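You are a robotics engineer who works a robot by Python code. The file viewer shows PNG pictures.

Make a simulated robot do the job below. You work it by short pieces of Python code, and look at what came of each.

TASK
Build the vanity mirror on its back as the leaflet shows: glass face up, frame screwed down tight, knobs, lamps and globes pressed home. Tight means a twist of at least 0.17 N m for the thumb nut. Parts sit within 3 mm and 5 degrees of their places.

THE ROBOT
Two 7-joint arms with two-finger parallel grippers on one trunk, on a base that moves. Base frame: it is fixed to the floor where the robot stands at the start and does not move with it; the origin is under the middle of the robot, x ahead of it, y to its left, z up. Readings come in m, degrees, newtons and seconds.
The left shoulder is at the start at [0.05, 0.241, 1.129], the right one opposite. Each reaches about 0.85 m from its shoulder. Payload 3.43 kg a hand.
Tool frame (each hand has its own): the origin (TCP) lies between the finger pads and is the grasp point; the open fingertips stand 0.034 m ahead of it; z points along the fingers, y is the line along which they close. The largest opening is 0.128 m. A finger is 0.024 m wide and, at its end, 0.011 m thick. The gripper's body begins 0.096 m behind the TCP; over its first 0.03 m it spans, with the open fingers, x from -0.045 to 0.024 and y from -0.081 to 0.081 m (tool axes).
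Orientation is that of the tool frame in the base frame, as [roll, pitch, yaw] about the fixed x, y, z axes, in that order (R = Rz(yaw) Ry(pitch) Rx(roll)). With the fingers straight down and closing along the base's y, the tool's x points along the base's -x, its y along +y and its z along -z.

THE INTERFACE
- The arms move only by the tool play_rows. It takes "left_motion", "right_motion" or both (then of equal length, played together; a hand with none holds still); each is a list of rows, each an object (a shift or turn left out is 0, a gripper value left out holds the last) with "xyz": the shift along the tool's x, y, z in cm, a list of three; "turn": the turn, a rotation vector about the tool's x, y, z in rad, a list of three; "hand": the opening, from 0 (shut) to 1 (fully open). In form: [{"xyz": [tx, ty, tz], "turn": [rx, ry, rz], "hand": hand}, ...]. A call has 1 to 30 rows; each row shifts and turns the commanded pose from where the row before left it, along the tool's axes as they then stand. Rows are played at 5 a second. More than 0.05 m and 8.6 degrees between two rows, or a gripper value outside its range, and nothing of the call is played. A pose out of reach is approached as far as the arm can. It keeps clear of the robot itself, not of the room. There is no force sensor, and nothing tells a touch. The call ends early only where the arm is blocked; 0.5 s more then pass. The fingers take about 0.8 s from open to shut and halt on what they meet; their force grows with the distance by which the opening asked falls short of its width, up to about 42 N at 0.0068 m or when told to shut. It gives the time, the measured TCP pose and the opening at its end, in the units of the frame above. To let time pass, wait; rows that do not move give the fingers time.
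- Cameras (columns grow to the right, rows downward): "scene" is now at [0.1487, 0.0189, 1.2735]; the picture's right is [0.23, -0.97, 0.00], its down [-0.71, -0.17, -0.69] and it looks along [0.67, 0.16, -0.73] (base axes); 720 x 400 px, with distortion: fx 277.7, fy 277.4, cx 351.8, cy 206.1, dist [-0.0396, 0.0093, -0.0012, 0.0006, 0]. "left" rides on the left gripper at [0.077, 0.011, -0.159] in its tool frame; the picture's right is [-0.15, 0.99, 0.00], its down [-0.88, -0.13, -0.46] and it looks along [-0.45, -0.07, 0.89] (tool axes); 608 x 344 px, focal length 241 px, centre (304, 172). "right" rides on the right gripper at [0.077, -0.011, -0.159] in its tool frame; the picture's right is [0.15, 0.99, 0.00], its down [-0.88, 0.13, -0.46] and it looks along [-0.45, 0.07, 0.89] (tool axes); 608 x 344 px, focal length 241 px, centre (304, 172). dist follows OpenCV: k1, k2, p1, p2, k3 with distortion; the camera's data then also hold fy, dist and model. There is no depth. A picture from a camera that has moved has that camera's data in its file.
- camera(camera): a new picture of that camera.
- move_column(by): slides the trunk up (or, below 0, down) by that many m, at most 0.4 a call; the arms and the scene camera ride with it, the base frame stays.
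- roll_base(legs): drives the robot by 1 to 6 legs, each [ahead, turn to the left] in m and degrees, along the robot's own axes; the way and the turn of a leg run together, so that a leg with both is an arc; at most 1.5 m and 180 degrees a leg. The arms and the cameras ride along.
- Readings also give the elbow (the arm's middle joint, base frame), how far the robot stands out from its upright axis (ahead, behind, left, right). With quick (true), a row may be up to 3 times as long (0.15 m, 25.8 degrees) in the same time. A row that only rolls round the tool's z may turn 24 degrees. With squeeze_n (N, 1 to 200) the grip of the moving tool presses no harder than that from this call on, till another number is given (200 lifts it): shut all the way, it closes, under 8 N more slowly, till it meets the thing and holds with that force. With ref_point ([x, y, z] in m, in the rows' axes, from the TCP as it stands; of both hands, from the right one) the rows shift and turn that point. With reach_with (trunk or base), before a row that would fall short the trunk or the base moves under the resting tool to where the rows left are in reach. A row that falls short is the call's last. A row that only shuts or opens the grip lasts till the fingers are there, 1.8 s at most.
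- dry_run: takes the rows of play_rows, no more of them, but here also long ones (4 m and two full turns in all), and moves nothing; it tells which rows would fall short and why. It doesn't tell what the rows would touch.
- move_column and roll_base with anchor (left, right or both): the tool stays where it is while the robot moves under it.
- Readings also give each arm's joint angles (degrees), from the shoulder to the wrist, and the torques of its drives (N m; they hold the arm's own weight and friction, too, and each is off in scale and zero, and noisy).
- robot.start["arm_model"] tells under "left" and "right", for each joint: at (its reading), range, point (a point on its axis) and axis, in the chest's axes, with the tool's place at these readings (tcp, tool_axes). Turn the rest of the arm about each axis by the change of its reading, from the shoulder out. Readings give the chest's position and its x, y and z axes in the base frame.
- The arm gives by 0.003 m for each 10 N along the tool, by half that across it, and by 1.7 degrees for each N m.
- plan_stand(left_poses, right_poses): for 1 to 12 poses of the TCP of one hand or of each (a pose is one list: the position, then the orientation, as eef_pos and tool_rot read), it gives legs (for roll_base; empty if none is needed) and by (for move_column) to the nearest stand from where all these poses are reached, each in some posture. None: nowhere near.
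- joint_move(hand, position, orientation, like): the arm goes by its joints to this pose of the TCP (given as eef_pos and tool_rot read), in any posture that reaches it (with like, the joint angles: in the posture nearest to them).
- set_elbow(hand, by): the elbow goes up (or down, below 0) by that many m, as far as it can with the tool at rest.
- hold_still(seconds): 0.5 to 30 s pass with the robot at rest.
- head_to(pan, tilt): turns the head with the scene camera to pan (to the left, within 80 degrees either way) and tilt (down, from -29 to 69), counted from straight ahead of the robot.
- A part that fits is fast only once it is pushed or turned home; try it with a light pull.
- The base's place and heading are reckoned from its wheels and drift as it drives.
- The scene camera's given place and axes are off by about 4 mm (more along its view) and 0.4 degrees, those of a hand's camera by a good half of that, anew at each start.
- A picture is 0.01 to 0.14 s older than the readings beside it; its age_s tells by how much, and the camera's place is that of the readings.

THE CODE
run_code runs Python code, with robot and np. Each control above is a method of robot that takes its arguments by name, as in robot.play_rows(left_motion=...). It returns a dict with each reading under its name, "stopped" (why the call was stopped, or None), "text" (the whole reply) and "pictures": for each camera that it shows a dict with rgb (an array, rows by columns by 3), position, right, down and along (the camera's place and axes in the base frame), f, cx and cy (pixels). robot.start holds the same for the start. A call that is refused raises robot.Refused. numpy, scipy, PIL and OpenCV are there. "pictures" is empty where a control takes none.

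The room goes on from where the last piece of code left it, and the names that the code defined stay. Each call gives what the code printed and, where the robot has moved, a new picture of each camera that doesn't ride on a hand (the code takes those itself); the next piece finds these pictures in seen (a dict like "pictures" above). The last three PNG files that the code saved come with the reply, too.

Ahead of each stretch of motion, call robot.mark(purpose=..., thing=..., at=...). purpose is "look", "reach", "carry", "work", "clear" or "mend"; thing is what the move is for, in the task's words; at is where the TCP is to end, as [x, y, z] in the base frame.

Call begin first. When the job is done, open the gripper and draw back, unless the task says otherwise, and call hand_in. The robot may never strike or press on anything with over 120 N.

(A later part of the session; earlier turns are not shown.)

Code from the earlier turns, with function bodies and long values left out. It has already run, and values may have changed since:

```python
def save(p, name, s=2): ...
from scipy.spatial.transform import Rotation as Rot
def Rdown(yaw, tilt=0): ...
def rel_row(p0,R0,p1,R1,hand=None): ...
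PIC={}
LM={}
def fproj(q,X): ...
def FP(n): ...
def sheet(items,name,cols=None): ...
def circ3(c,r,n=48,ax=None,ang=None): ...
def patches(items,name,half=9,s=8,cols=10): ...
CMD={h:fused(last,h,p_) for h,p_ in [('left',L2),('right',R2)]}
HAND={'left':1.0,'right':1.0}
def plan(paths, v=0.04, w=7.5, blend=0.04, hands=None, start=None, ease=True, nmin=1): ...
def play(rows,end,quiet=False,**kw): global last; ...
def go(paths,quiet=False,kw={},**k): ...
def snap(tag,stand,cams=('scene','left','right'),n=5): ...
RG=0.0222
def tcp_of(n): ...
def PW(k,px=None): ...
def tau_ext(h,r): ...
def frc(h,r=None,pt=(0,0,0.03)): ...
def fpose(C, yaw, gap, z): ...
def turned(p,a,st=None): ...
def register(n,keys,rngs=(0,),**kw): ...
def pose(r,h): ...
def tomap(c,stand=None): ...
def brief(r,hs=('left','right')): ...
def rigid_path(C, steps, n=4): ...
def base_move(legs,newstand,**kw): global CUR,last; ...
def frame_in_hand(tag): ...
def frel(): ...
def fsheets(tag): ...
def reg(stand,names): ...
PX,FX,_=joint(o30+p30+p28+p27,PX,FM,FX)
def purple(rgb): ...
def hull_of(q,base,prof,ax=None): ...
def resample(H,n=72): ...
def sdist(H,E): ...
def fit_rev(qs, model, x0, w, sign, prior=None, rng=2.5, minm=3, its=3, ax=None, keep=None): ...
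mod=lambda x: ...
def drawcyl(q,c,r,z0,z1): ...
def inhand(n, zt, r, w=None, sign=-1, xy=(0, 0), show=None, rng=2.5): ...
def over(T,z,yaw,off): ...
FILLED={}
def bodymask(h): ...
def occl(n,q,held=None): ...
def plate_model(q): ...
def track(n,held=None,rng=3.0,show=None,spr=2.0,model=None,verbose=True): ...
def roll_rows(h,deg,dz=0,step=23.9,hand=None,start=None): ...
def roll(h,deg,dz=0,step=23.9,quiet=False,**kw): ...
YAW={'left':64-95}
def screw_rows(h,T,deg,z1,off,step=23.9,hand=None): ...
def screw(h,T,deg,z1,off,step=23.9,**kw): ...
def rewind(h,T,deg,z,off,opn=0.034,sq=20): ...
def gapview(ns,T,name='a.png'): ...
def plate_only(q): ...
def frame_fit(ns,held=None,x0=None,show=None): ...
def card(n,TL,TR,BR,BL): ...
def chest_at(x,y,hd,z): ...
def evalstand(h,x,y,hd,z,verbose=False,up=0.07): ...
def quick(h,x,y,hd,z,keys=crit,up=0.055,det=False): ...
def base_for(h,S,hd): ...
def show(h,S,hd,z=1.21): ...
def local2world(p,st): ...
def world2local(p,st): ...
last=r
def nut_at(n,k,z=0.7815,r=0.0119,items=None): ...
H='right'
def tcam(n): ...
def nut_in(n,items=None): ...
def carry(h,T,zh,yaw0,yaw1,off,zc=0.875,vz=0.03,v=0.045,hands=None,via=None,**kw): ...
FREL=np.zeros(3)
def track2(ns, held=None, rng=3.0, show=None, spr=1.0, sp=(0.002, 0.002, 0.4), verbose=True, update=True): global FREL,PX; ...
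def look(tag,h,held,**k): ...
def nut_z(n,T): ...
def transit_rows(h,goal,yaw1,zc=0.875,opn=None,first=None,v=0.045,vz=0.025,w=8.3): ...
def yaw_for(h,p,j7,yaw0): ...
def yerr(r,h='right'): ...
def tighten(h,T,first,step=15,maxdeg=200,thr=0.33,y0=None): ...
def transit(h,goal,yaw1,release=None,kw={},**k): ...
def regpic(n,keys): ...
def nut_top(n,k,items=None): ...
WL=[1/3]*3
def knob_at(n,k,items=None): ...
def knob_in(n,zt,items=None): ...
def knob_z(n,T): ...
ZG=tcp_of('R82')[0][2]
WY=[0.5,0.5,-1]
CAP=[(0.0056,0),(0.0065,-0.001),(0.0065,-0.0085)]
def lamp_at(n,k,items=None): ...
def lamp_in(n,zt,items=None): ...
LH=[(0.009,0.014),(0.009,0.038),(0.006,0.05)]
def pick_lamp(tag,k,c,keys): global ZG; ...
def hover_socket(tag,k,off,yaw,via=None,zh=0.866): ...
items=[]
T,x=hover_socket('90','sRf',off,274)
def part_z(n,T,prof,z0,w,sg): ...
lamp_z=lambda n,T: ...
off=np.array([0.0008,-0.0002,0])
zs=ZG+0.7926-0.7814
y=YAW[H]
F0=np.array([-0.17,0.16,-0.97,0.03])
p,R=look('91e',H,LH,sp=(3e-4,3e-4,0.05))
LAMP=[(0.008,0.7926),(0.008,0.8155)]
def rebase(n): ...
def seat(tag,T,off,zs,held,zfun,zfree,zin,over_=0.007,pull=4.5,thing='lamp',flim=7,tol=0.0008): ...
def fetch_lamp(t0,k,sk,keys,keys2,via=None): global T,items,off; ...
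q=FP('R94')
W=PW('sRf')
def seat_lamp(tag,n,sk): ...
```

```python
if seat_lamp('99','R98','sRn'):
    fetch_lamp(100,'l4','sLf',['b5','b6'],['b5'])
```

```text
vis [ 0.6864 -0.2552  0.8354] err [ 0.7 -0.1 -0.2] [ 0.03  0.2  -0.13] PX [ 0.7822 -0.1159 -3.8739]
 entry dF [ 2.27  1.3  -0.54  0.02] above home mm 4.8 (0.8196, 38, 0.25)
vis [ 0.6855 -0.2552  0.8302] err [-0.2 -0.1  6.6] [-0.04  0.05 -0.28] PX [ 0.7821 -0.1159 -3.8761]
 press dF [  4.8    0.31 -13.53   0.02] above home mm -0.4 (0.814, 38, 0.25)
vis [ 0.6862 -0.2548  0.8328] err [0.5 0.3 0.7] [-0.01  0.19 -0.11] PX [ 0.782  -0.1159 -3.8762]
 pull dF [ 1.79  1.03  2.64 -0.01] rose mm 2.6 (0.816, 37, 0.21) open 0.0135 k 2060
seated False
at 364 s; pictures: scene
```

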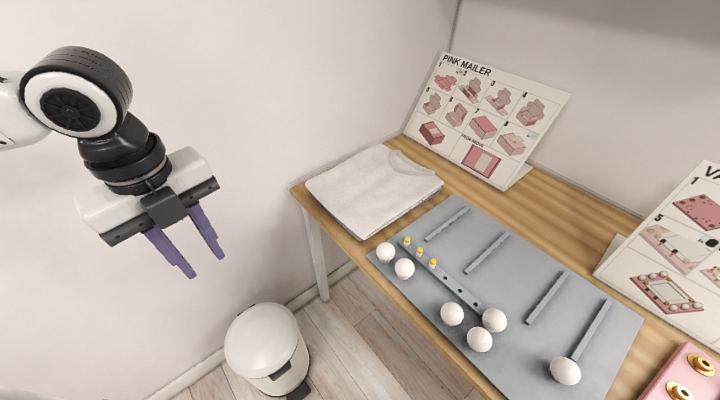

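```python
for n in ['R99a','R99b','R99c']: print(n,tomap(PIC[n]['p']['fused'])[0],lamp_in(n,ZG-0.803))
T=PW('sRn');y=YAW[H];zs=ZG+0.0116
robot.mark(purpose='work',thing='lamp',at=[float(T[0]),float(T[1]),float(zs)])
go({H:[over(T,zs+0.018,y,off)]},v=0.007)
p,R=look('100',H,LH,sp=(5e-4,5e-4,0.1));items=[];x=lamp_in('R100',ZG-0.803,items)
q=FP('R100');t=tcam('R100');T=PW('sRn')
items.append((q,'',fproj(q,T)[0],[(fproj(q,circ3(T,0.00475)),'lime'),(fproj(q,circ3(T,0.011)),'lime'),(fproj(t,circ3(x+[0,0,ZG-0.7814],0.0075)),'cyan'),(fproj(t,circ3(x+[0,0,ZG-0.7714],0.0045)),'red')]))
patches(items,'a.png',half=20,s=12)
```

```text
R99a lamp in hand [-0.11 -0.2 ] (38, 0.22440505753359824)
R99a [ 0.6867 -0.2555  0.8353] [-0.0001 -0.0002  0.    ]
R99b lamp in hand [-0.11 -0.19] (39, 0.25120517318582086)
R99b [ 0.6851 -0.2552  0.8303] [-0.0001 -0.0002  0.    ]
R99c lamp in hand [-0.13 -0.08] (38, 0.2521680515162247)
R99c [ 0.686  -0.2547  0.8329] [-0.0001 -0.0001  0.    ]
t 365.3 stopped None chest z 1.2008
right [ 0.6875 -0.2549  0.8479] err [ 1.8  0.2 -0.4] [ 0.1  0.  -0.2] open 0.0135 F [-0.25  0.6   0.29  0.05] q [47, 124, -100, 101, -69, 42, -86]
vis [ 0.6877 -0.2548  0.8485] err [2.1 0.4 0.2] [ 0.1  -0.01 -0.12] PX [ 0.782  -0.1158 -3.8957]
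R100 lamp in hand [-0.24 -0.22] (40, 0.2404575896287154)
at 365 s; pictures: scene, a.png
```

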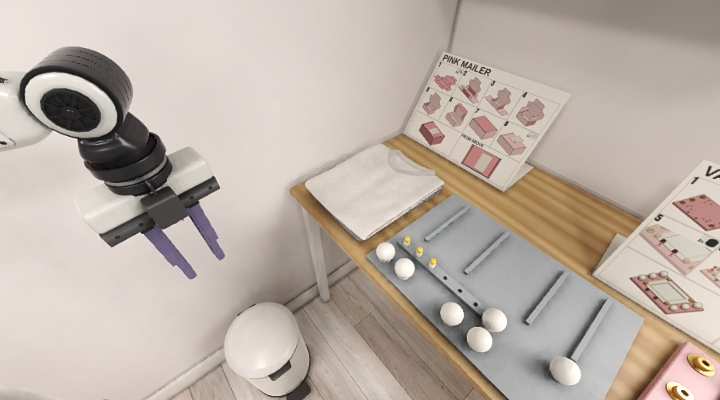

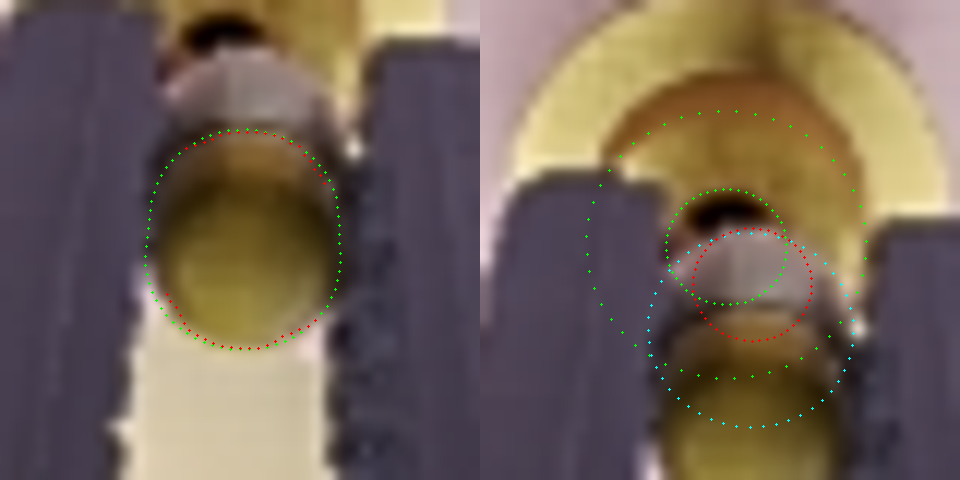

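```python
def seat(tag,T,off,zs,held,zfun,zfree,zin,over_=0.008,pull=4.5,thing='lamp',flim=7,tol=0.0008):
    y=YAW[H];F0=frc(H)[0];robot.mark(purpose='work',thing=thing,at=[float(T[0]),float(T[1]),float(zs)])
    go({H:[over(T,zfree,y,off),over(T,zin,y,off)]},v=[0.012,0.005],blend=0.004,quiet=True)
    p,R=look(tag+'a',H,held,sp=(3e-4,3e-4,0.05));dF=frc(H)[0]-F0;print(' entry dF',dF,'above home mm',round((p[2]-zs)*1e3,1),zfun('R'+tag+'a',T))
    if dF[2]<-flim or p[2]-zin>0.003: print('NOT ENTERED');return False
    e=p-CMD[H][0]+dF[:3]/[3000,3000,2600];print(' recentre',(e*1e3).round(1));CMD[H]=(CMD[H][0]+0.8*e,CMD[H][1])
    go({H:[over(T,zin-0.002,y,off),over(T,zs-over_,y,off)]},v=0.0045,quiet=True,blend=0.002)
    p,R=look(tag+'b',H,held,sp=(3e-4,3e-4,0.05));dF=frc(H)[0]-F0;print(' press dF',dF,'above home mm',round((p[2]-zs)*1e3,1),zfun('R'+tag+'b',T));z1=p[2]
    if p[2]-zs>tol or dF[2]>-8: print('CHECK DEPTH');return False
    k=np.clip(-dF[2]/(p[2]-CMD[H][0][2]),1800,3400)
    go({H:[over(T,p[2]+pull/k*0.95,y,off)]},v=0.0045,quiet=True)
    p,R=look(tag+'c',H,held,sp=(3e-4,3e-4,0.05));dF=frc(H)[0]-F0;print(' pull dF',dF,'rose mm',round((p[2]-z1)*1e3,1),zfun('R'+tag+'c',T),'open',last['right_opening'],'k',round(k))
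    return dF[2]>3 and p[2]-z1<0.0007
off=np.array([-0.0002,-0.0002,0]);rebase('R100');zs=ZG+0.0117
ok=seat('101',PW('sRn'),off,zs,LH,lamp_z,zs+0.013,zs+0.005);print(ok)
```

```text
vis [ 0.6853 -0.2553  0.8356] err [-0.3 -0.2  0.2] [ 0.12 -0.13 -0.17] PX [ 0.782  -0.1158 -3.8923]
 entry dF [-0.05 -0.18 -2.07 -0.01] above home mm 5.2 (0.8199, 37, 0.27)
 recentre [-0.3 -0.3 -0.6]
vis [ 0.6855 -0.2552  0.8302] err [-0.1 -0.1  7.7] [ 0.06 -0.1  -0.16] PX [ 0.782  -0.1159 -3.888 ]
 press dF [  2.13  -0.85 -18.55   0.01] above home mm -0.3 (0.8144, 38, 0.27)
vis [ 0.6853 -0.2554  0.8338] err [-0.3 -0.3  1.8] [ 0.13  0.02 -0.15] PX [ 0.782  -0.116  -3.8835]
 pull dF [ 0.18 -0.05 -0.95  0.03] rose mm 3.6 (0.8183, 38, 0.27) open 0.0135 k 2399
False
at 369 s; pictures: scene
```

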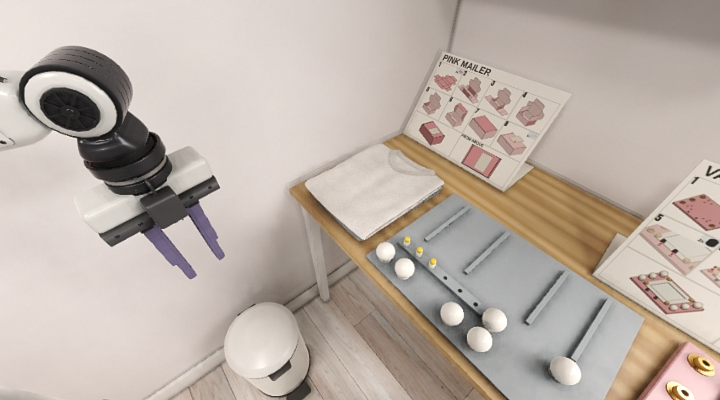

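```python
def press_pull(tag,T,off,zs,held,zfun,F0,zin,over_=0.007,tol=0.0008,want=2.6):
    y=YAW[H]
    go({H:[over(T,zin-0.002,y,off),over(T,zs-over_,y,off)]},v=0.0045,quiet=True,blend=0.002)
    p,R=look(tag+'b',H,held,sp=(3e-4,3e-4,0.05));dF=frc(H)[0]-F0;print(' press dF',dF,'above home mm',round((p[2]-zs)*1e3,1),zfun('R'+tag+'b',T),'chest',last['chest position'][2]);z1=p[2]
    if p[2]-zs>tol or dF[2]>-8: print('CHECK DEPTH');return False
    for i in range(4):
        dz=(-dF[2]+(1.5 if i==0 else 3.4))/3300 if i==0 or dF[2]<-3 else (3.6-dF[2])/2800
        go({H:[over(T,CMD[H][0][2]+dz,y,off)]},v=0.0045,quiet=True)
        p,R=look(tag+'c',H,held,sp=(3e-4,3e-4,0.05));dF=frc(H)[0]-F0;print(' pull dF',dF,'rose mm',round((p[2]-z1)*1e3,1),zfun('R'+tag+'c',T),'open',last['right_opening'],'chest',last['chest position'][2])
        if p[2]-z1>0.0007: return False
        if dF[2]>want: return True
    return False
def seat(tag,T,off,zs,held,zfun,zfree,zin,thing='lamp',flim=7,**kw):
    global F0
    y=YAW[H];F0=frc(H)[0];robot.mark(purpose='work',thing=thing,at=[float(T[0]),float(T[1]),float(zs)])
    go({H:[over(T,zfree,y,off),over(T,zin,y,off)]},v=[0.012,0.005],blend=0.004,quiet=True)
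    p,R=look(tag+'a',H,held,sp=(3e-4,3e-4,0.05));dF=frc(H)[0]-F0;print(' entry dF',dF,'above home mm',round((p[2]-zs)*1e3,1),zfun('R'+tag+'a',T),'chest',last['chest position'][2])
    if dF[2]<-flim or p[2]-zin>0.003: print('NOT ENTERED');return False
    e=p-CMD[H][0]+dF[:3]/[3000,3000,3000];CMD[H]=(CMD[H][0]+0.8*e,CMD[H][1])
    return press_pull(tag,T,off,zs,held,zfun,F0,zin,**kw)
T=PW('sRn');go({H:[over(T,zs+0.015,YAW[H],off)]},v=0.007)
p,R=look('102',H,LH,sp=(3e-4,3e-4,0.05));rebase('R102')
ok=seat('103',PW('sRn'),off,zs,LH,lamp_z,zs+0.012,zs+0.005);print(ok)
```

```text
t 369.8 stopped None chest z 1.2003
right [ 0.6852 -0.2547  0.8484] err [-0.4  0.6  3. ] [ 0.1  0.  -0.2] open 0.0135 F [-0.27  0.56  0.1   0.06] q [48, 124, -101, 101, -69, 42, -86]
vis [ 0.6858 -0.2547  0.8473] err [0.2 0.6 1.9] [ 0.08  0.07 -0.11] PX [ 0.782  -0.1159 -3.8868]
vis [ 0.6851 -0.2554  0.8347] err [-0.5 -0.2 -0.7] [ 0.09 -0.06 -0.13] PX [ 0.7819 -0.1159 -3.8906]
 entry dF [ 0.25 -0.52 -1.08 -0.03] above home mm 4.3 (0.819, 40, 0.23) chest 1.2003
vis [ 0.6854 -0.2552  0.8302] err [-0.2  0.   6.7] [ 0.1   0.01 -0.19] PX [ 0.7819 -0.1159 -3.89  ]
 press dF [  3.84  -2.02 -16.51  -0.04] above home mm -0.3 (0.814, 38, 0.24) chest 1.2004
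vis [ 0.6853 -0.2552  0.8302] err [-0.3  0.1  1.3] [ 0.09  0.01 -0.16] PX [ 0.7819 -0.1159 -3.8922]
 pull dF [ 1.29 -0.35 -4.22 -0.03] rose mm 0.0 (0.8138, 38, 0.22) open 0.0135 chest 1.1994
vis [ 0.6854 -0.2552  0.8302] err [-0.2  0.  -1. ] [ 0.17  0.14 -0.14] PX [ 0.7818 -0.1159 -3.8929]
 pull dF [ 2.14 -1.31  1.59 -0.06] rose mm 0.0 (0.8139, 39, 0.23) open 0.0135 chest 1.1994
vis [ 0.6853 -0.2552  0.8301] err [-0.3  0.  -1.8] [ 0.1   0.03 -0.15] PX [ 0.7818 -0.1159 -3.8947]
 pull dF [ 1.24 -0.44  2.73 -0.04] rose mm -0.0 (0.8139, 39, 0.23) open 0.0135 chest 1.1995
True
at 373 s; pictures: scene
```

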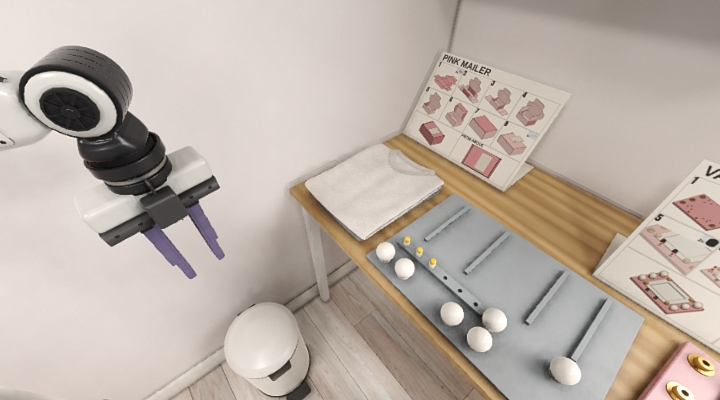

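```python
FILLED['sRn']=LAMP
def seat_lamp(tag,n,sk):
    rebase(n);zs=ZG+0.0117
    ok=seat(tag,PW(sk),off,zs,LH,lamp_z,zs+0.015,zs+0.005);print('seated',ok)
    if ok: FILLED[sk]=LAMP
    return ok
fetch_lamp(104,'l4','sLf',['b5','b6'],['b5'])
```

```text
t 378.0 stopped None chest z 1.1998
right [0.6268 0.4569 0.8561] err [-1.1 -0.7  0.1] [-0.   0.  -0.3] open 0.0303 F [ 0.37  0.26 -0.84 -0.02] q [64, 14, -68, 73, -119, 96, 1]
R104 pert [-0.2  0.8 -0.2] [-0.06 -0.02 -0.04] cost 0.7
l4 [0.6276 0.4573] (72, 0.27244726737439706) [0.6262 0.4567 0.857 ]
t 379.0 stopped None chest z 1.1997
right [0.6291 0.458  0.8188] err [1.4 0.7 0.3] [ 0.1  0.  -0.3] open 0.0303 F [ 0.23  0.23 -0.24  0.  ] q [61, 13, -70, 69, -121, 91, -1]
t 379.8 stopped None chest z 1.1997
right [0.6287 0.4582 0.8187] err [1.  0.9 0.2] [-0.  -0.  -0.2] open 0.0135 F [ 0.56 -0.28 -0.2  -0.02] q [61, 13, -70, 69, -121, 91, -1]
R105 pert [-0.5  0.2 -0.1] [-0.02 -0.05 -0.02] cost 0.3
[0.6281 0.4579 0.8191]
R105 lamp in hand [-0.58 -0.81] (50, 0.20652412951200622)
t 383.4 stopped None chest z 1.1995
right [0.8803 0.0267 0.866 ] err [1.1 2.4 0. ] [-0.1 -0.  -0.1] open 0.0135 F [ 0.12 -0.03 -0.82 -0.01] q [48, 75, -55, 77, -98, 82, -53]
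vis [0.8805 0.0259 0.8654] err [ 1.3  1.7 -0.6] [-0.06 -0.06 -0.07] PX [ 0.7817 -0.1155 -3.8362]
R106 lamp in hand [-0.64 -0.09] (38, 0.22029596274658136)
at 383 s; pictures: scene, c.png, a.png
```

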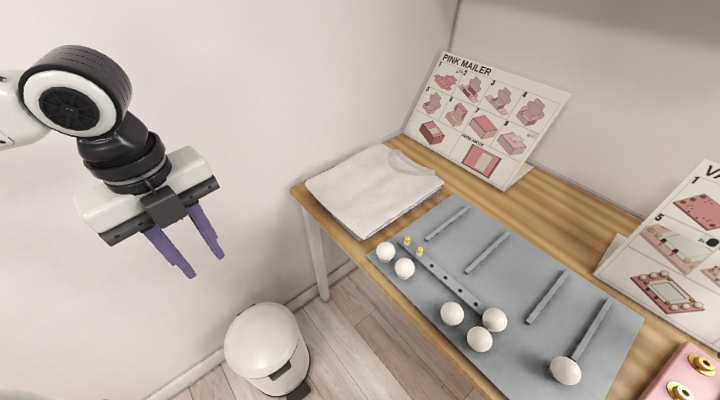

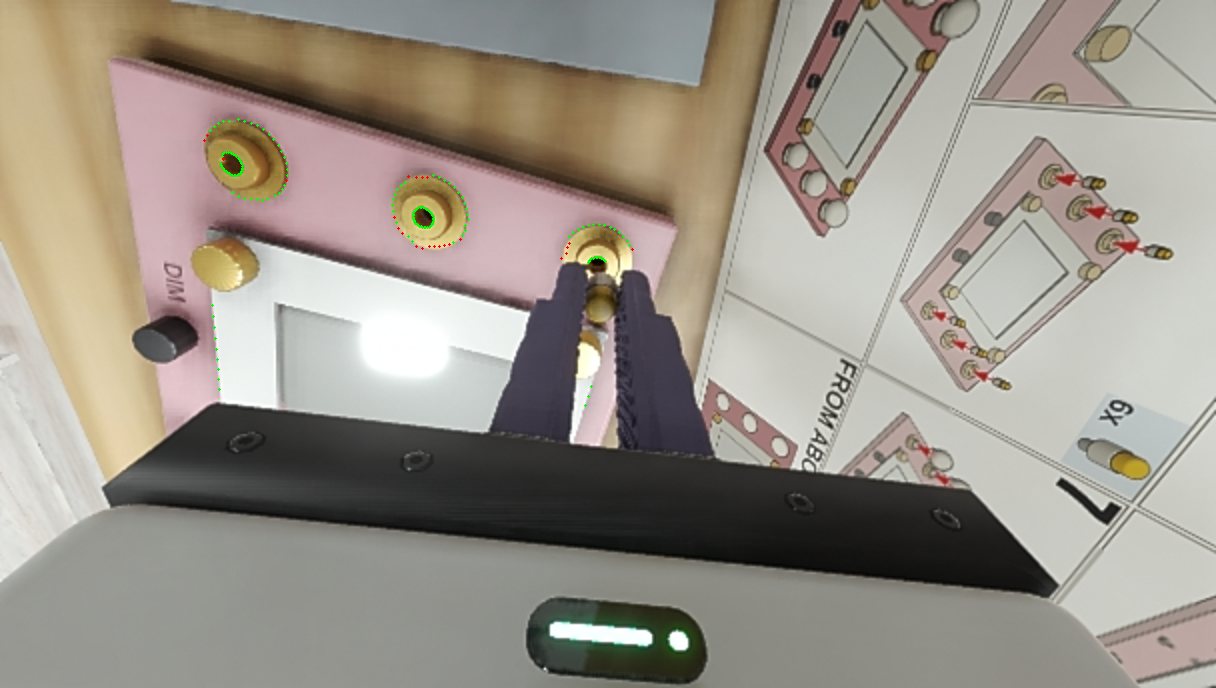

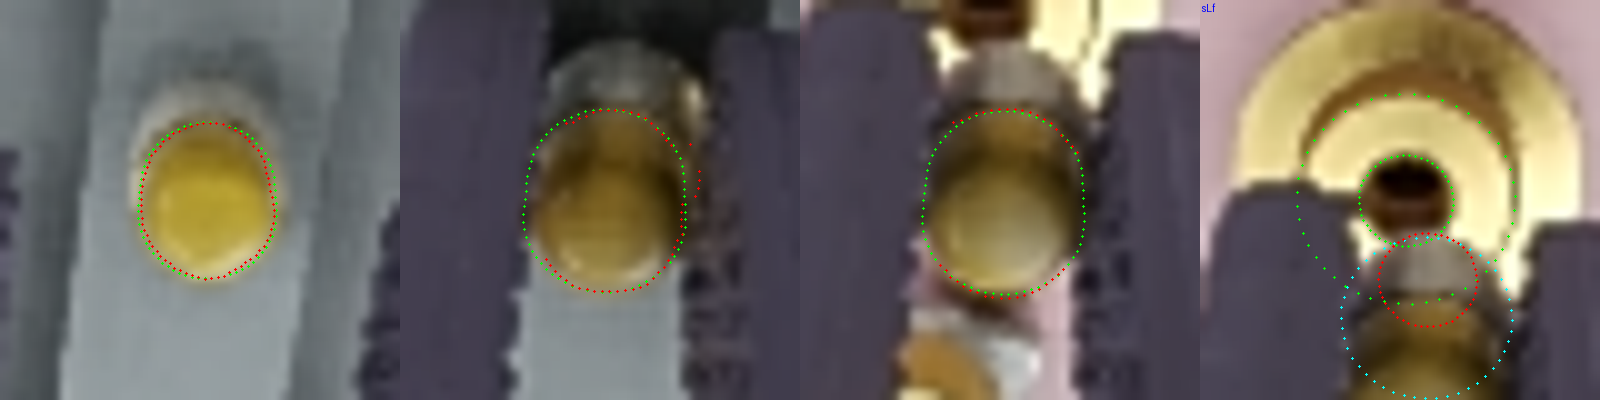

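```python
if seat_lamp('107','R106','sLf'):
    fetch_lamp(108,'l5','sLm',['b5','b6'],['b6'])
```

```text
vis [0.8786 0.0245 0.8352] err [ 0.3 -0.2 -0.6] [-0.07 -0.02 -0.13] PX [ 0.7818 -0.1155 -3.847 ]
 entry dF [-0.09  0.41 -0.4   0.05] above home mm 4.4 (0.8196, 37, 0.16) chest 1.1995
vis [0.8785 0.0243 0.8307] err [ 0.2 -0.5  6.9] [ 0.04 -0.01 -0.19] PX [ 0.7819 -0.1156 -3.8577]
 press dF [  2.18   1.19 -12.19   0.05] above home mm -0.1 (0.8155, 45, 0.15) chest 1.2003
vis [0.8785 0.0243 0.8307] err [ 0.2 -0.5  2.7] [0.03 0.04 0.22] PX [ 0.7819 -0.1157 -3.8494]
 pull dF [ 0.18  0.55 -3.35  0.03] rose mm -0.0 (0.8154, 47, 0.14) open 0.0135 chest 1.1997
vis [0.8786 0.0243 0.8305] err [ 0.3 -0.5  0.5] [0.04 0.09 0.27] PX [ 0.7819 -0.1157 -3.8475]
 pull dF [-0.78  0.1   0.63  0.02] rose mm -0.2 (0.8153, 44, 0.16) open 0.0135 chest 1.1997
vis [0.8786 0.0243 0.8306] err [ 0.3 -0.5 -0.5] [-0.06  0.12  0.26] PX [ 0.782  -0.1157 -3.8435]
 pull dF [0.03 0.62 2.28 0.09] rose mm -0.1 (0.8154, 46, 0.18) open 0.0135 chest 1.198
vis [0.8787 0.0242 0.8305] err [ 0.3 -0.6 -1.1] [-0.08  0.19  0.25] PX [ 0.782  -0.1157 -3.8435]
 pull dF [0.72 1.32 2.   0.05] rose mm -0.2 (0.8156, 46, 0.15) open 0.0135 chest 1.198
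seated False
at 388 s; pictures: scene
```

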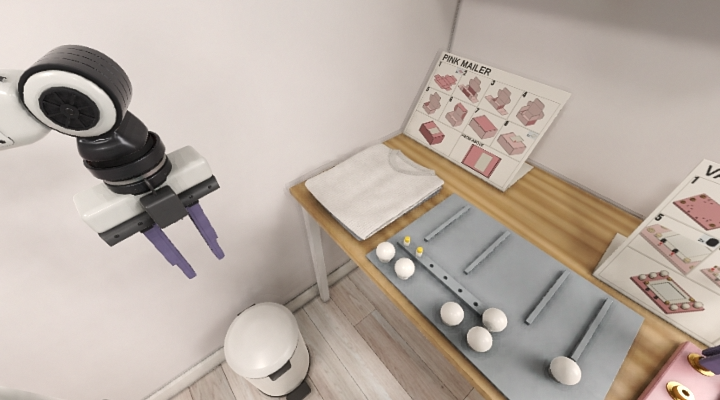

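```python
def press_pull(tag,T,off,zs,held,zfun,F0,zin,over_=0.007,tol=0.0008,want=2.0,up=0.0011):
    y=YAW[H]
    go({H:[over(T,zin-0.002,y,off),over(T,zs-over_,y,off)]},v=0.0045,quiet=True,blend=0.002)
    p,R=look(tag+'b',H,held,sp=(3e-4,3e-4,0.05));dF=frc(H)[0]-F0;print(' press dF',dF,'above home mm',round((p[2]-zs)*1e3,1),zfun('R'+tag+'b',T));z1=p[2]
    if p[2]-zs>tol or dF[2]>-8: print('CHECK DEPTH');return False
    for i in range(3):
        if i==0: go({H:[over(T,z1-0.0012,y,off),over(T,z1+up,y,off)]},v=[0.004,0.0012],quiet=True,blend=0.0005,ease=False)
        else: go({H:[over(T,CMD[H][0][2]+0.0008,y,off)]},v=0.002,quiet=True)
        p,R=look(tag+'c',H,held,sp=(3e-4,3e-4,0.05));dF=frc(H)[0]-F0;print(' pull dF',dF,'rose mm',round((p[2]-z1)*1e3,1),zfun('R'+tag+'c',T),'open',last['right_opening'])
        if p[2]-z1>0.0006: return False
        if dF[2]>want: return True
    return False
FILLED['sLf']=LAMP
fetch_lamp(108,'l5','sLm',['b5','b6'],['b6'])
```

```text
t 391.8 stopped None chest z 1.1981
right [0.624  0.4963 0.8577] err [-0.7 -1.   1.7] [-0.1  0.1  0.2] open 0.0306 F [ 0.34  0.29 -0.77 -0.02] q [67, 6, -68, 60, -119, 94, -3]
R108 pert [-0.4  0.  -0.1] [-0.   -0.05 -0.  ] cost 0.2
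l5 [0.6249 0.4972] (72, 0.21146884653915077) [0.6233 0.496  0.8578]
t 393.0 stopped None chest z 1.1981
right [0.6248 0.4978 0.8191] err [-0.1  0.6  0.6] [-0.   0.1  0.2] open 0.0306 F [ 0.38  0.26 -1.17 -0.  ] q [64, 4, -70, 56, -121, 89, -5]
t 393.8 stopped None chest z 1.1981
right [0.6249 0.4975 0.8188] err [0.  0.3 0.3] [-0.   0.   0.3] open 0.0134 F [ 0.01 -0.1   0.26  0.03] q [64, 5, -70, 56, -121, 89, -5]
R109 pert [-0.4 -0.1 -0.2] [ 0.01 -0.04 -0.01] cost 0.2
[0.6252 0.4971 0.8188]
R109 lamp in hand [-0.11  0.03] (46, 0.09322909188358519)
t 397.4 stopped None chest z 1.1992
right [0.7922 0.0304 0.8657] err [ 0.4  0.5 -0.3] [-0.   0.1  0.3] open 0.0134 F [ 0.01 -0.17 -0.97 -0.02] q [40, 88, -56, 102, -95, 74, -38]
vis [0.7924 0.0304 0.8648] err [ 0.6  0.5 -1.2] [-0.01  0.05  0.35] PX [ 0.7818 -0.1157 -3.7789]
R110 lamp in hand [-0.25  0.37] (38, 0.3283507016677548)
at 397 s; pictures: scene, c.png, a.png
```

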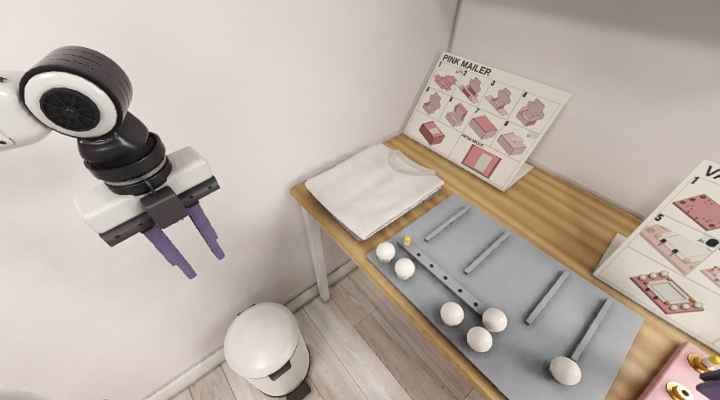

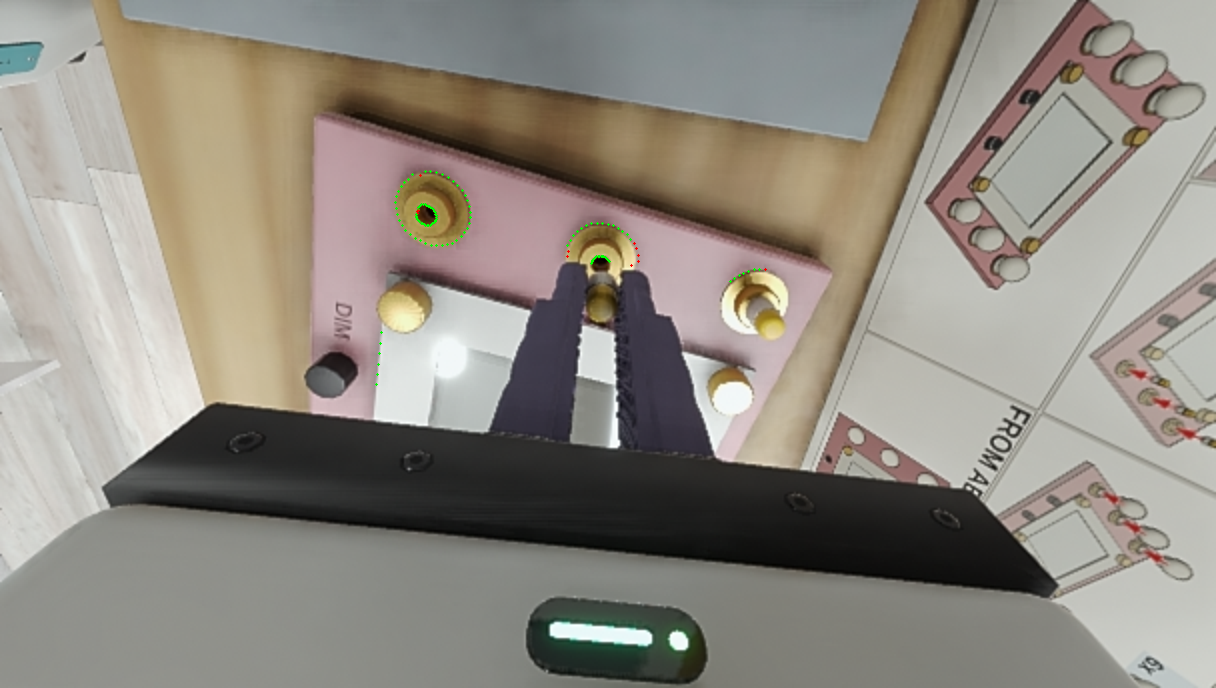

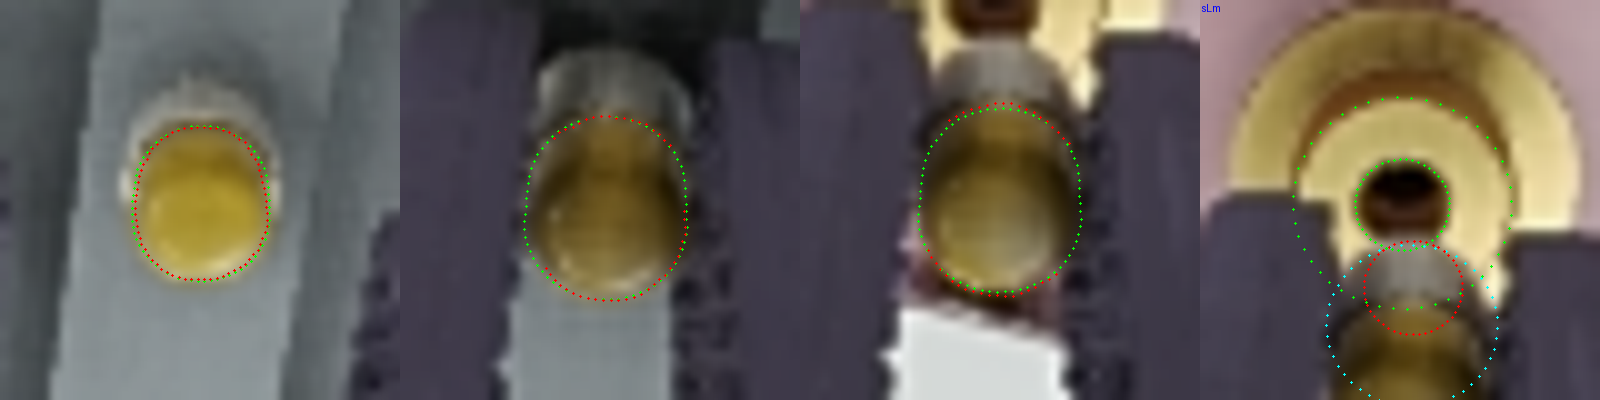

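```python
if seat_lamp('111','R110','sLm'):
    fetch_lamp(112,'l6','sLn',['b5','b6'],['b6'])
```

```text
vis [0.7919 0.0297 0.836 ] err [ 0.3 -0.3  0.5] [0.   0.01 0.3 ] PX [ 0.7819 -0.1158 -3.7884]
 entry dF [-0.53  0.77 -0.84  0.02] above home mm 5.5 (0.8203, 40, 0.35) chest 1.1992
vis [0.7916 0.0292 0.8299] err [ 0.  -0.8  6.4] [ 0.08 -0.33  0.17] PX [ 0.782  -0.1159 -3.7946]
 press dF [  0.97   3.08 -15.28   0.06] above home mm -0.6 (0.8156, 40, 0.11)
vis [0.7917 0.0291 0.8299] err [ 0.1 -0.8 -1.2] [ 0.08 -0.25  0.19] PX [ 0.782  -0.1159 -3.8009]
 pull dF [-3.75  1.09  4.11  0.02] rose mm -0.1 (0.8156, 41, 0.16) open 0.0134
seated True
t 404.9 stopped None chest z 1.2003
right [0.6212 0.5366 0.8571] err [-0.8 -0.6  1.1] [-0.1 -0.3  0.2] open 0.0306 F [ 0.43  0.2  -0.9  -0.02] q [71, -4, -69, 42, -119, 90, -9]
R112 pert [-0.5  0.3 -0. ] [-0.04 -0.07  0.01] cost 0.4
l6 [0.6219 0.537 ] (72, 0.3386276729979282) [0.6212 0.5371 0.8579]
t 406.1 stopped None chest z 1.2003
right [0.6236 0.5369 0.8168] err [ 1.7 -0.1 -1.7] [ 0.1  0.2 -0.3] open 0.0306 F [ 0.13  0.07 -0.67 -0.  ] q [68, -6, -70, 37, -120, 85, -11]
t 406.9 stopped None chest z 1.2003
right [0.6237 0.5368 0.8168] err [ 1.8 -0.2 -1.7] [ 0.1  0.2 -0.3] open 0.0134 F [ 0.1  -0.11  0.16  0.01] q [68, -6, -70, 37, -120, 85, -11]
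R113 pert [-0.8  0.5 -0.2] [-0.05 -0.08 -0.03] cost 0.8
[0.6229 0.5363 0.8171]
R113 lamp in hand [0.79 0.19] (56, 0.159198947245577)
t 410.5 stopped None chest z 1.201
right [0.7048 0.034  0.8637] err [-0.  -0.5 -2.3] [ 0.2  0.3 -0.3] open 0.0134 F [-0.05 -0.1  -0.5   0.02] q [35, 97, -59, 121, -98, 66, -24]
vis [0.7043 0.0335 0.8635] err [-0.6 -1.1 -2.5] [ 0.2   0.34 -0.26] PX [ 0.7819 -0.1157 -3.7461]
R114 lamp in hand [0.72 0.13] (39, 0.19583186573728995)
at 410 s; pictures: scene, c.png, a.png
```

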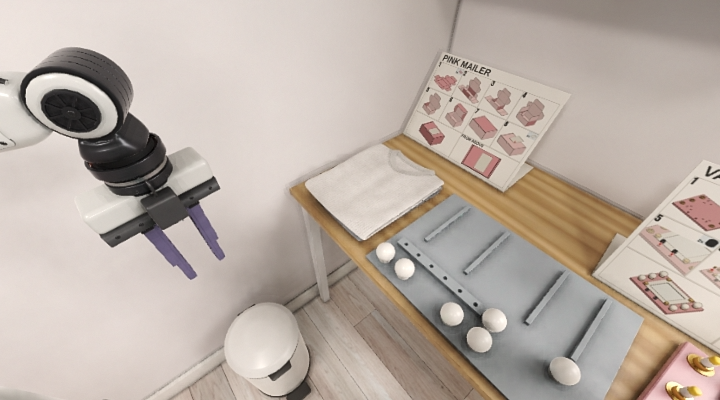

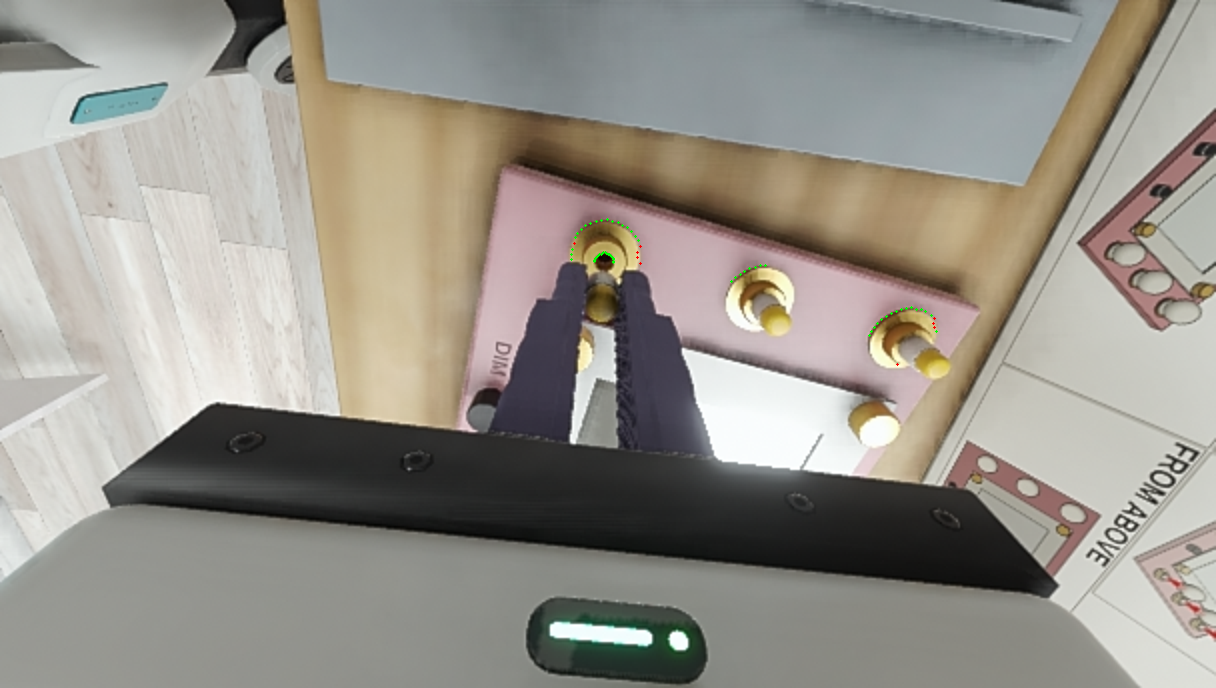

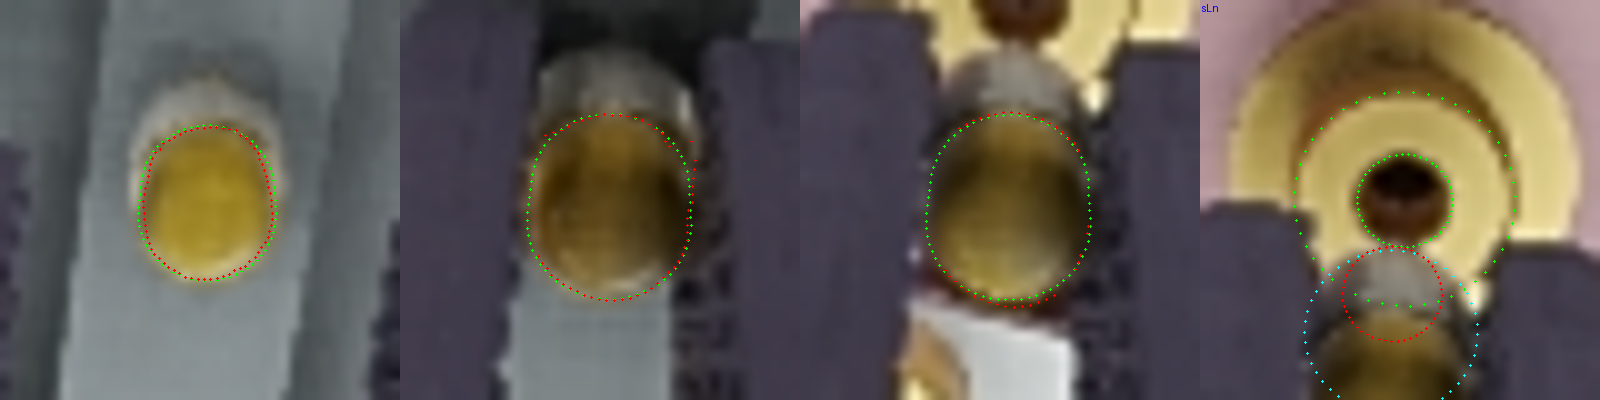

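```python
seat_lamp('115','R114','sLn')
sheet([(PIC[n]['p'],(275,115,325,175),8) for n in ('R115a','R115b','R115c') if n in PIC],'a.png')
```

```text
vis [0.705  0.035  0.8342] err [0.1 0.2 0.4] [ 0.12  0.28 -0.27] PX [ 0.7819 -0.1157 -3.7489]
 entry dF [ 0.45  0.87 -1.17 -0.04] above home mm 5.4 (0.8191, 46, 0.23) chest 1.201
vis [0.7054 0.0346 0.8285] err [ 0.4 -0.1  6.7] [ 0.03  0.16 -0.24] PX [ 0.782  -0.1157 -3.7536]
 press dF [  3.5    4.3  -18.7   -0.01] above home mm -0.3 (0.8146, 44, 0.34)
vis [0.7054 0.0346 0.8285] err [ 0.5 -0.1 -1. ] [ 0.04  0.24 -0.25] PX [ 0.7821 -0.1156 -3.7566]
 pull dF [ 0.56  2.28 -0.18  0.02] rose mm 0.1 (0.8147, 45, 0.37) open 0.0134
vis [0.7057 0.0345 0.8282] err [ 0.8 -0.3 -2.2] [ 0.06  0.28 -0.28] PX [ 0.7822 -0.1157 -3.7649]
 pull dF [-0.03  1.68  4.7   0.  ] rose mm -0.3 (0.8147, 44, 0.45) open 0.0134
seated True
at 414 s; pictures: scene, a.png
```

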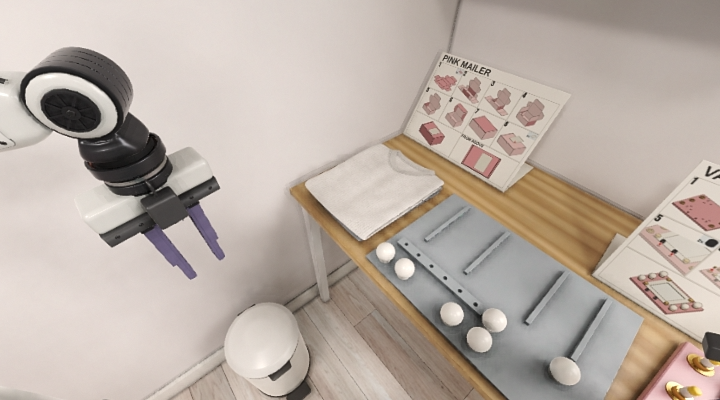

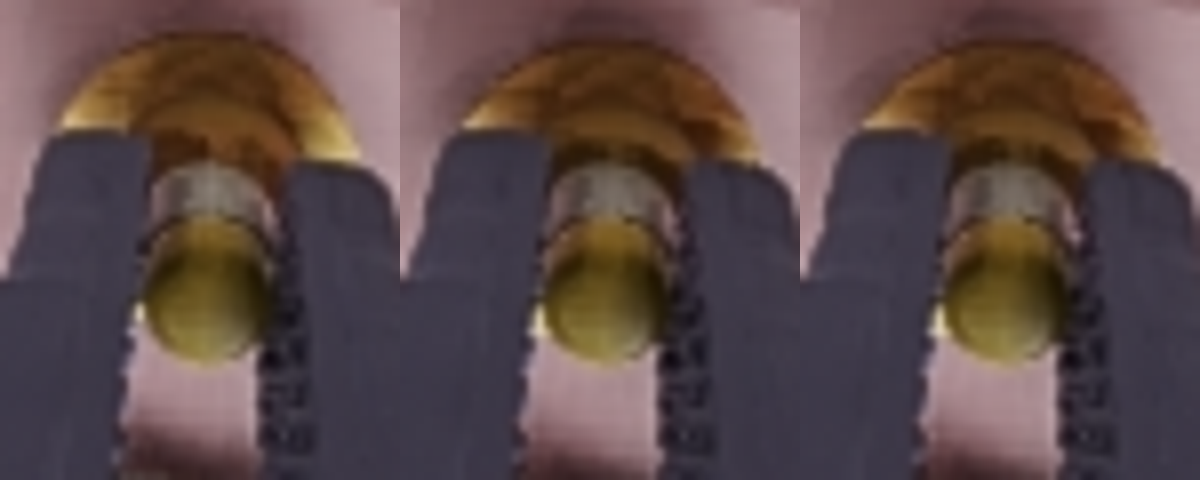

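```python
ph=np.radians(np.arange(-80,81,10));SPH=[(RG*np.cos(a)*1.002,RG*np.sin(a)) for a in ph]
GH=[(r+0.0015,z+0.024) for r,z in SPH]+[(0.016,0.052)]
def globe_in(n,zc,items=None,w=WL,sg=-1,freez=False):
    if freez: x,it,st=fit_rev([tcam(n)],lambda x:(x,SPH),[0,0,zc],w,sg,rng=4)
    else: x,it,st=fit_rev([tcam(n)],lambda x:(np.r_[x[:2],zc],SPH),[0,0],w,sg,rng=4)
    if items is not None: items+=it
    print(n,'globe in tool frame',(x*1e3).round(2),st);return x
def reach_globe(tag,k,yaw,release,zc=0.886):
    global items
    robot.mark(purpose='reach',thing='globe',at=[*map(float,LM[k][:2]),0.8185])
    p0,R0=CMD[H];y0=YAW[H];g=np.r_[LM[k][:2],0.8215];a=np.r_[p0[:2],zc];b=np.r_[g[:2],zc-0.004]
    path=[(a,Rdown(y0)),(b,Rdown(yaw)),(g+[0,0,0.035],Rdown(yaw)),(g,Rdown(yaw))]
    HAND[H]=release/0.128
    rows,end,_=plan({H:path},v=[0.025,0.045,0.022,0.014],w=8.3,blend=0.02,hands={H:(0.060/0.128,1,1.6)})
    rows[H]=[{'hand':release/0.128}]+rows[H];r=play(rows,end);YAW[H]=yaw;assert not r['stopped']
    n='R'+tag;snap(tag,6,cams=('right',));items=[];z=tcp_of(n)[0][2]
    x=globe_in(n,z-0.7945,items);x3=globe_in(n,z-0.7945,None,freez=True);print('z by readings',z-0.7945)
    return n,x
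n,x=reach_globe('116','b1',274,0.030,zc=0.875)
patches(items,'a.png',half=40,s=8);save(PIC[n]['p'],'c.png',2)
```

```text
t 416.8 stopped None chest z 1.2009
right [0.6586 0.1658 0.8224] err [0.1 0.6 0.9] [ 0.3 -0.1 -0.2] open 0.0594 F [-0.06  0.11 -0.33  0.  ] q [36, 67, -57, 120, -115, 84, -4]
R116 globe in tool frame [-0.39 -0.25] (56, 0.12980467126728074)
R116 globe in tool frame [-0.71 -0.2  28.36] (56, 0.11649101492467269)
z by readings 0.02750485662094193
at 417 s; pictures: scene, a.png, c.png
```

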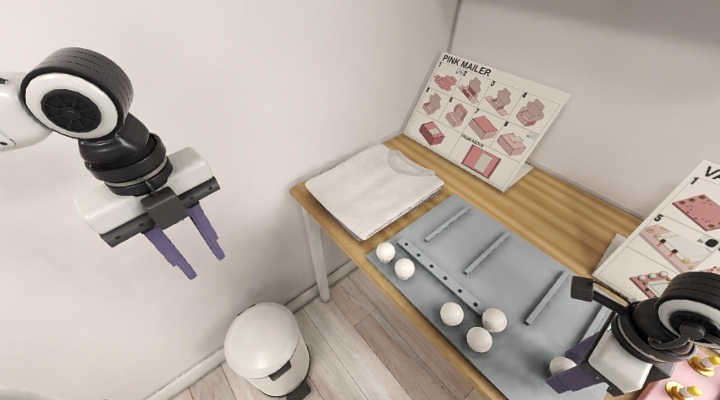

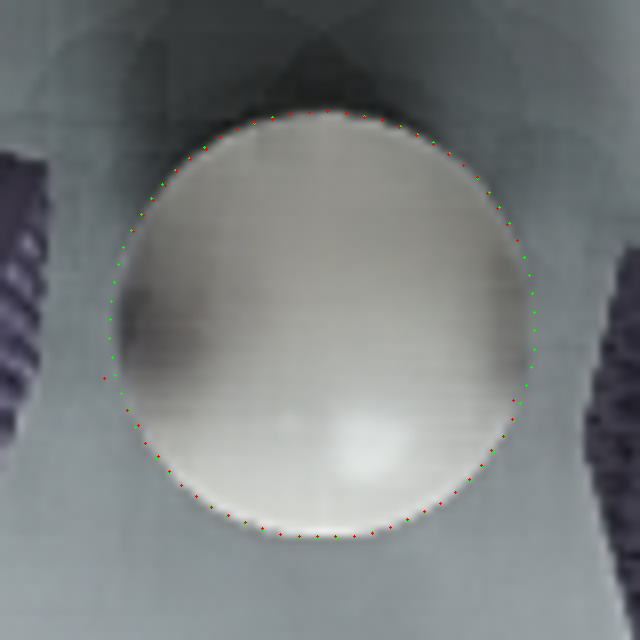

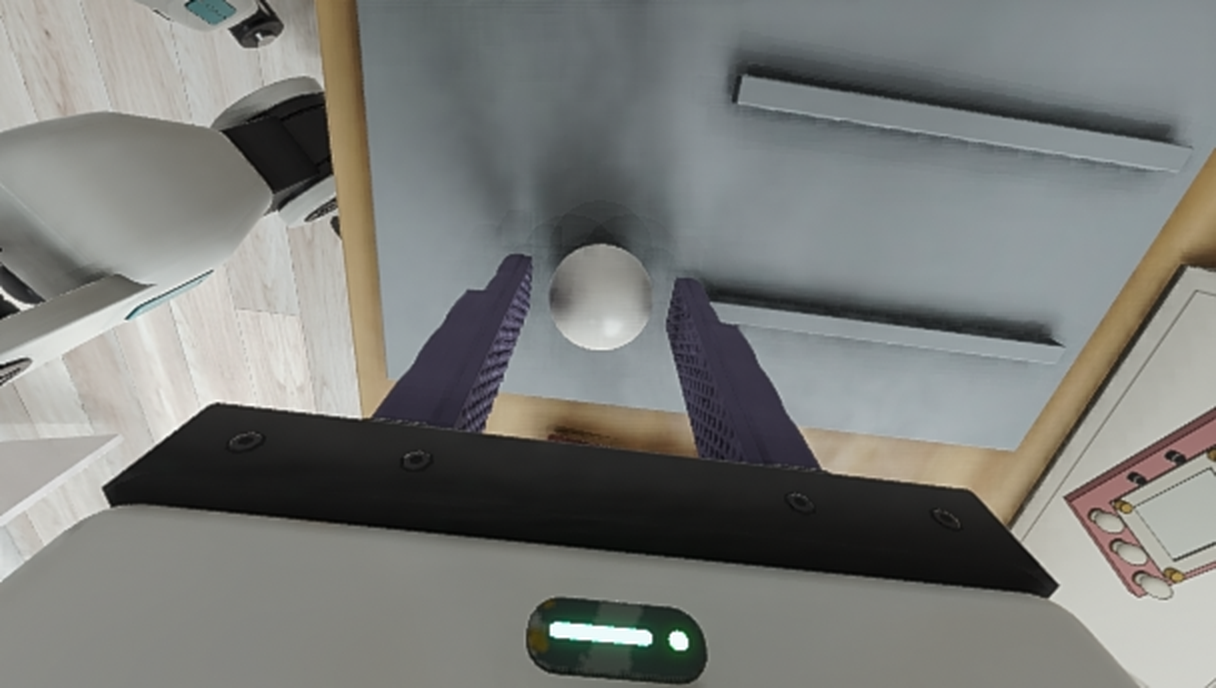

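```python
def grab_globe(tag,n,x):
    global ZG,GZ
    rebase(n);p,R=CMD[H];zc=p[2]-0.7945
    p1=p+R.apply([x[0],x[1]+0.00025,zc-0.0228])
    mid=(p+p1)/2
    rows=[rel_row(p,R,mid,R,0.056/0.128),rel_row(mid,R,p1,R,0.052/0.128),{'xyz':[0,0,0],'hand':0.048/0.128},{'xyz':[0,0,0],'hand':0.044/0.128},{'hand':0.0}]
    r=play({H:rows},{H:(p1,R)},squeeze_n=200);assert 0.039<r['right_opening']<0.047
    n='R'+tag;snap(tag,6,cams=('right',));ZG=tcp_of(n)[0][2];GZ=ZG-0.7945
    o=globe_in(n,GZ,items);x3=globe_in(n,GZ,None,freez=True);print('ZG',ZG);return np.r_[o,0]
off=grab_globe('117',n,x)
patches(items,'a.png',half=40,s=6)
```

```text
t 419.0 stopped None chest z 1.2009
right [0.6583 0.1651 0.817 ] err [-0.5 -0.1 -0.3] [ 0.1 -0.1 -0.2] open 0.0419 F [-0.04  0.06 -0.43  0.03] q [36, 67, -57, 119, -116, 83, -4]
R117 globe in tool frame [-0.09 -0.05] (49, 0.11201566037648836)
R117 globe in tool frame [-0.43  0.01 23.37] (51, 0.11240318591671478)
ZG 0.8170155529459358
at 419 s; pictures: scene, a.png
```

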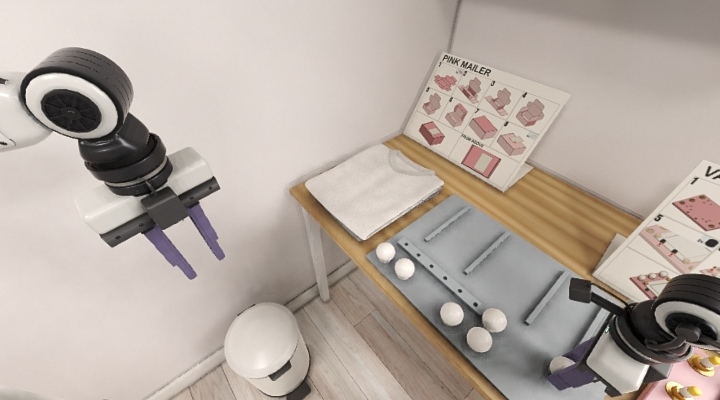

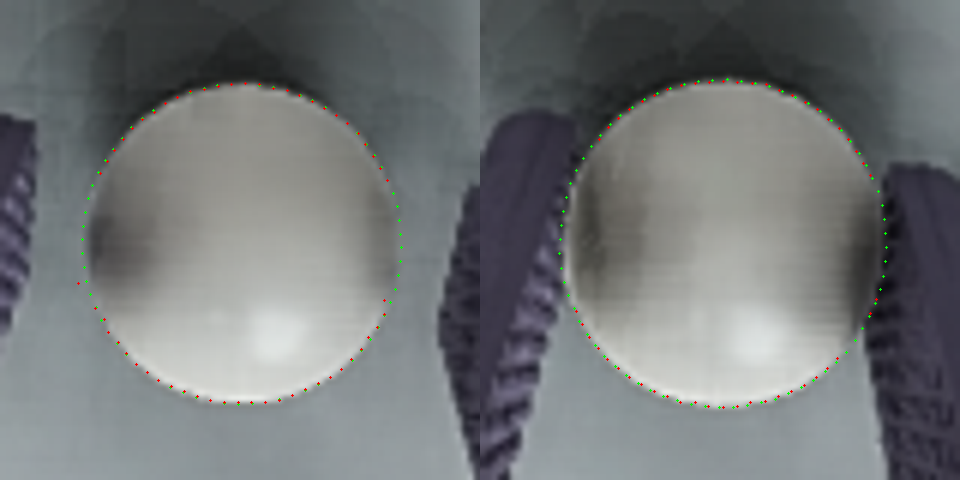

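```python
def hover_globe(tag,k,off,yaw=274,via=None,zh=0.877):
    T=PW(k);robot.mark(purpose='carry',thing='globe',at=[float(T[0]),float(T[1]),0.831])
    carry(H,T,zh,YAW[H],yaw,off,zc=0.892,vz=0.025,via=via,w=8.3)
    look(tag,H,GH,sp=(7e-4,7e-4,0.15),show='c.png');T=PW(k);x=globe_in('R'+tag,GZ,items,w=None,sg=0)
    q=FP('R'+tag);t=tcam('R'+tag)
    items.append((q,k,fproj(q,T)[0]+[0,8],[(fproj(q,circ3(T-[0,0,0.0106],0.018)),'lime'),(fproj(q,circ3(T-[0,0,0.0106],0.011)),'lime'),(fproj(t,circ3(np.r_[x,GZ+0.0267],0.0145)),'cyan')]))
    patches(items,'a.png',half=40,s=5);print('PX',PX,'FREL',FREL);return T,x
items=[];CMD[H]=(tcp_of('R117')[0],CMD[H][1])
T,x=hover_globe('118','sRf',off)
```

```text
t 422.5 stopped None chest z 1.2011
right [ 0.859  -0.2681  0.8759] err [-0.4 -1.4 -1.1] [-0.1 -0.2 -0.3] open 0.0419 F [ 0.34  0.52 -1.93  0.06] q [39, 99, -74, 57, -63, 65, -99]
vis [ 0.8595 -0.2676  0.8755] err [ 0.1 -0.8 -1.5] [-0.07 -0.23 -0.27] PX [ 0.782  -0.1155 -3.7977]
R118 globe in tool frame [-0.07 -0.06] (49, 0.23818458960505262)
PX [ 0.782  -0.1155 -3.7977  0.0012] FREL [-0.0005 -0.0002 -0.1348]
at 422 s; pictures: scene, c.png, a.png
```

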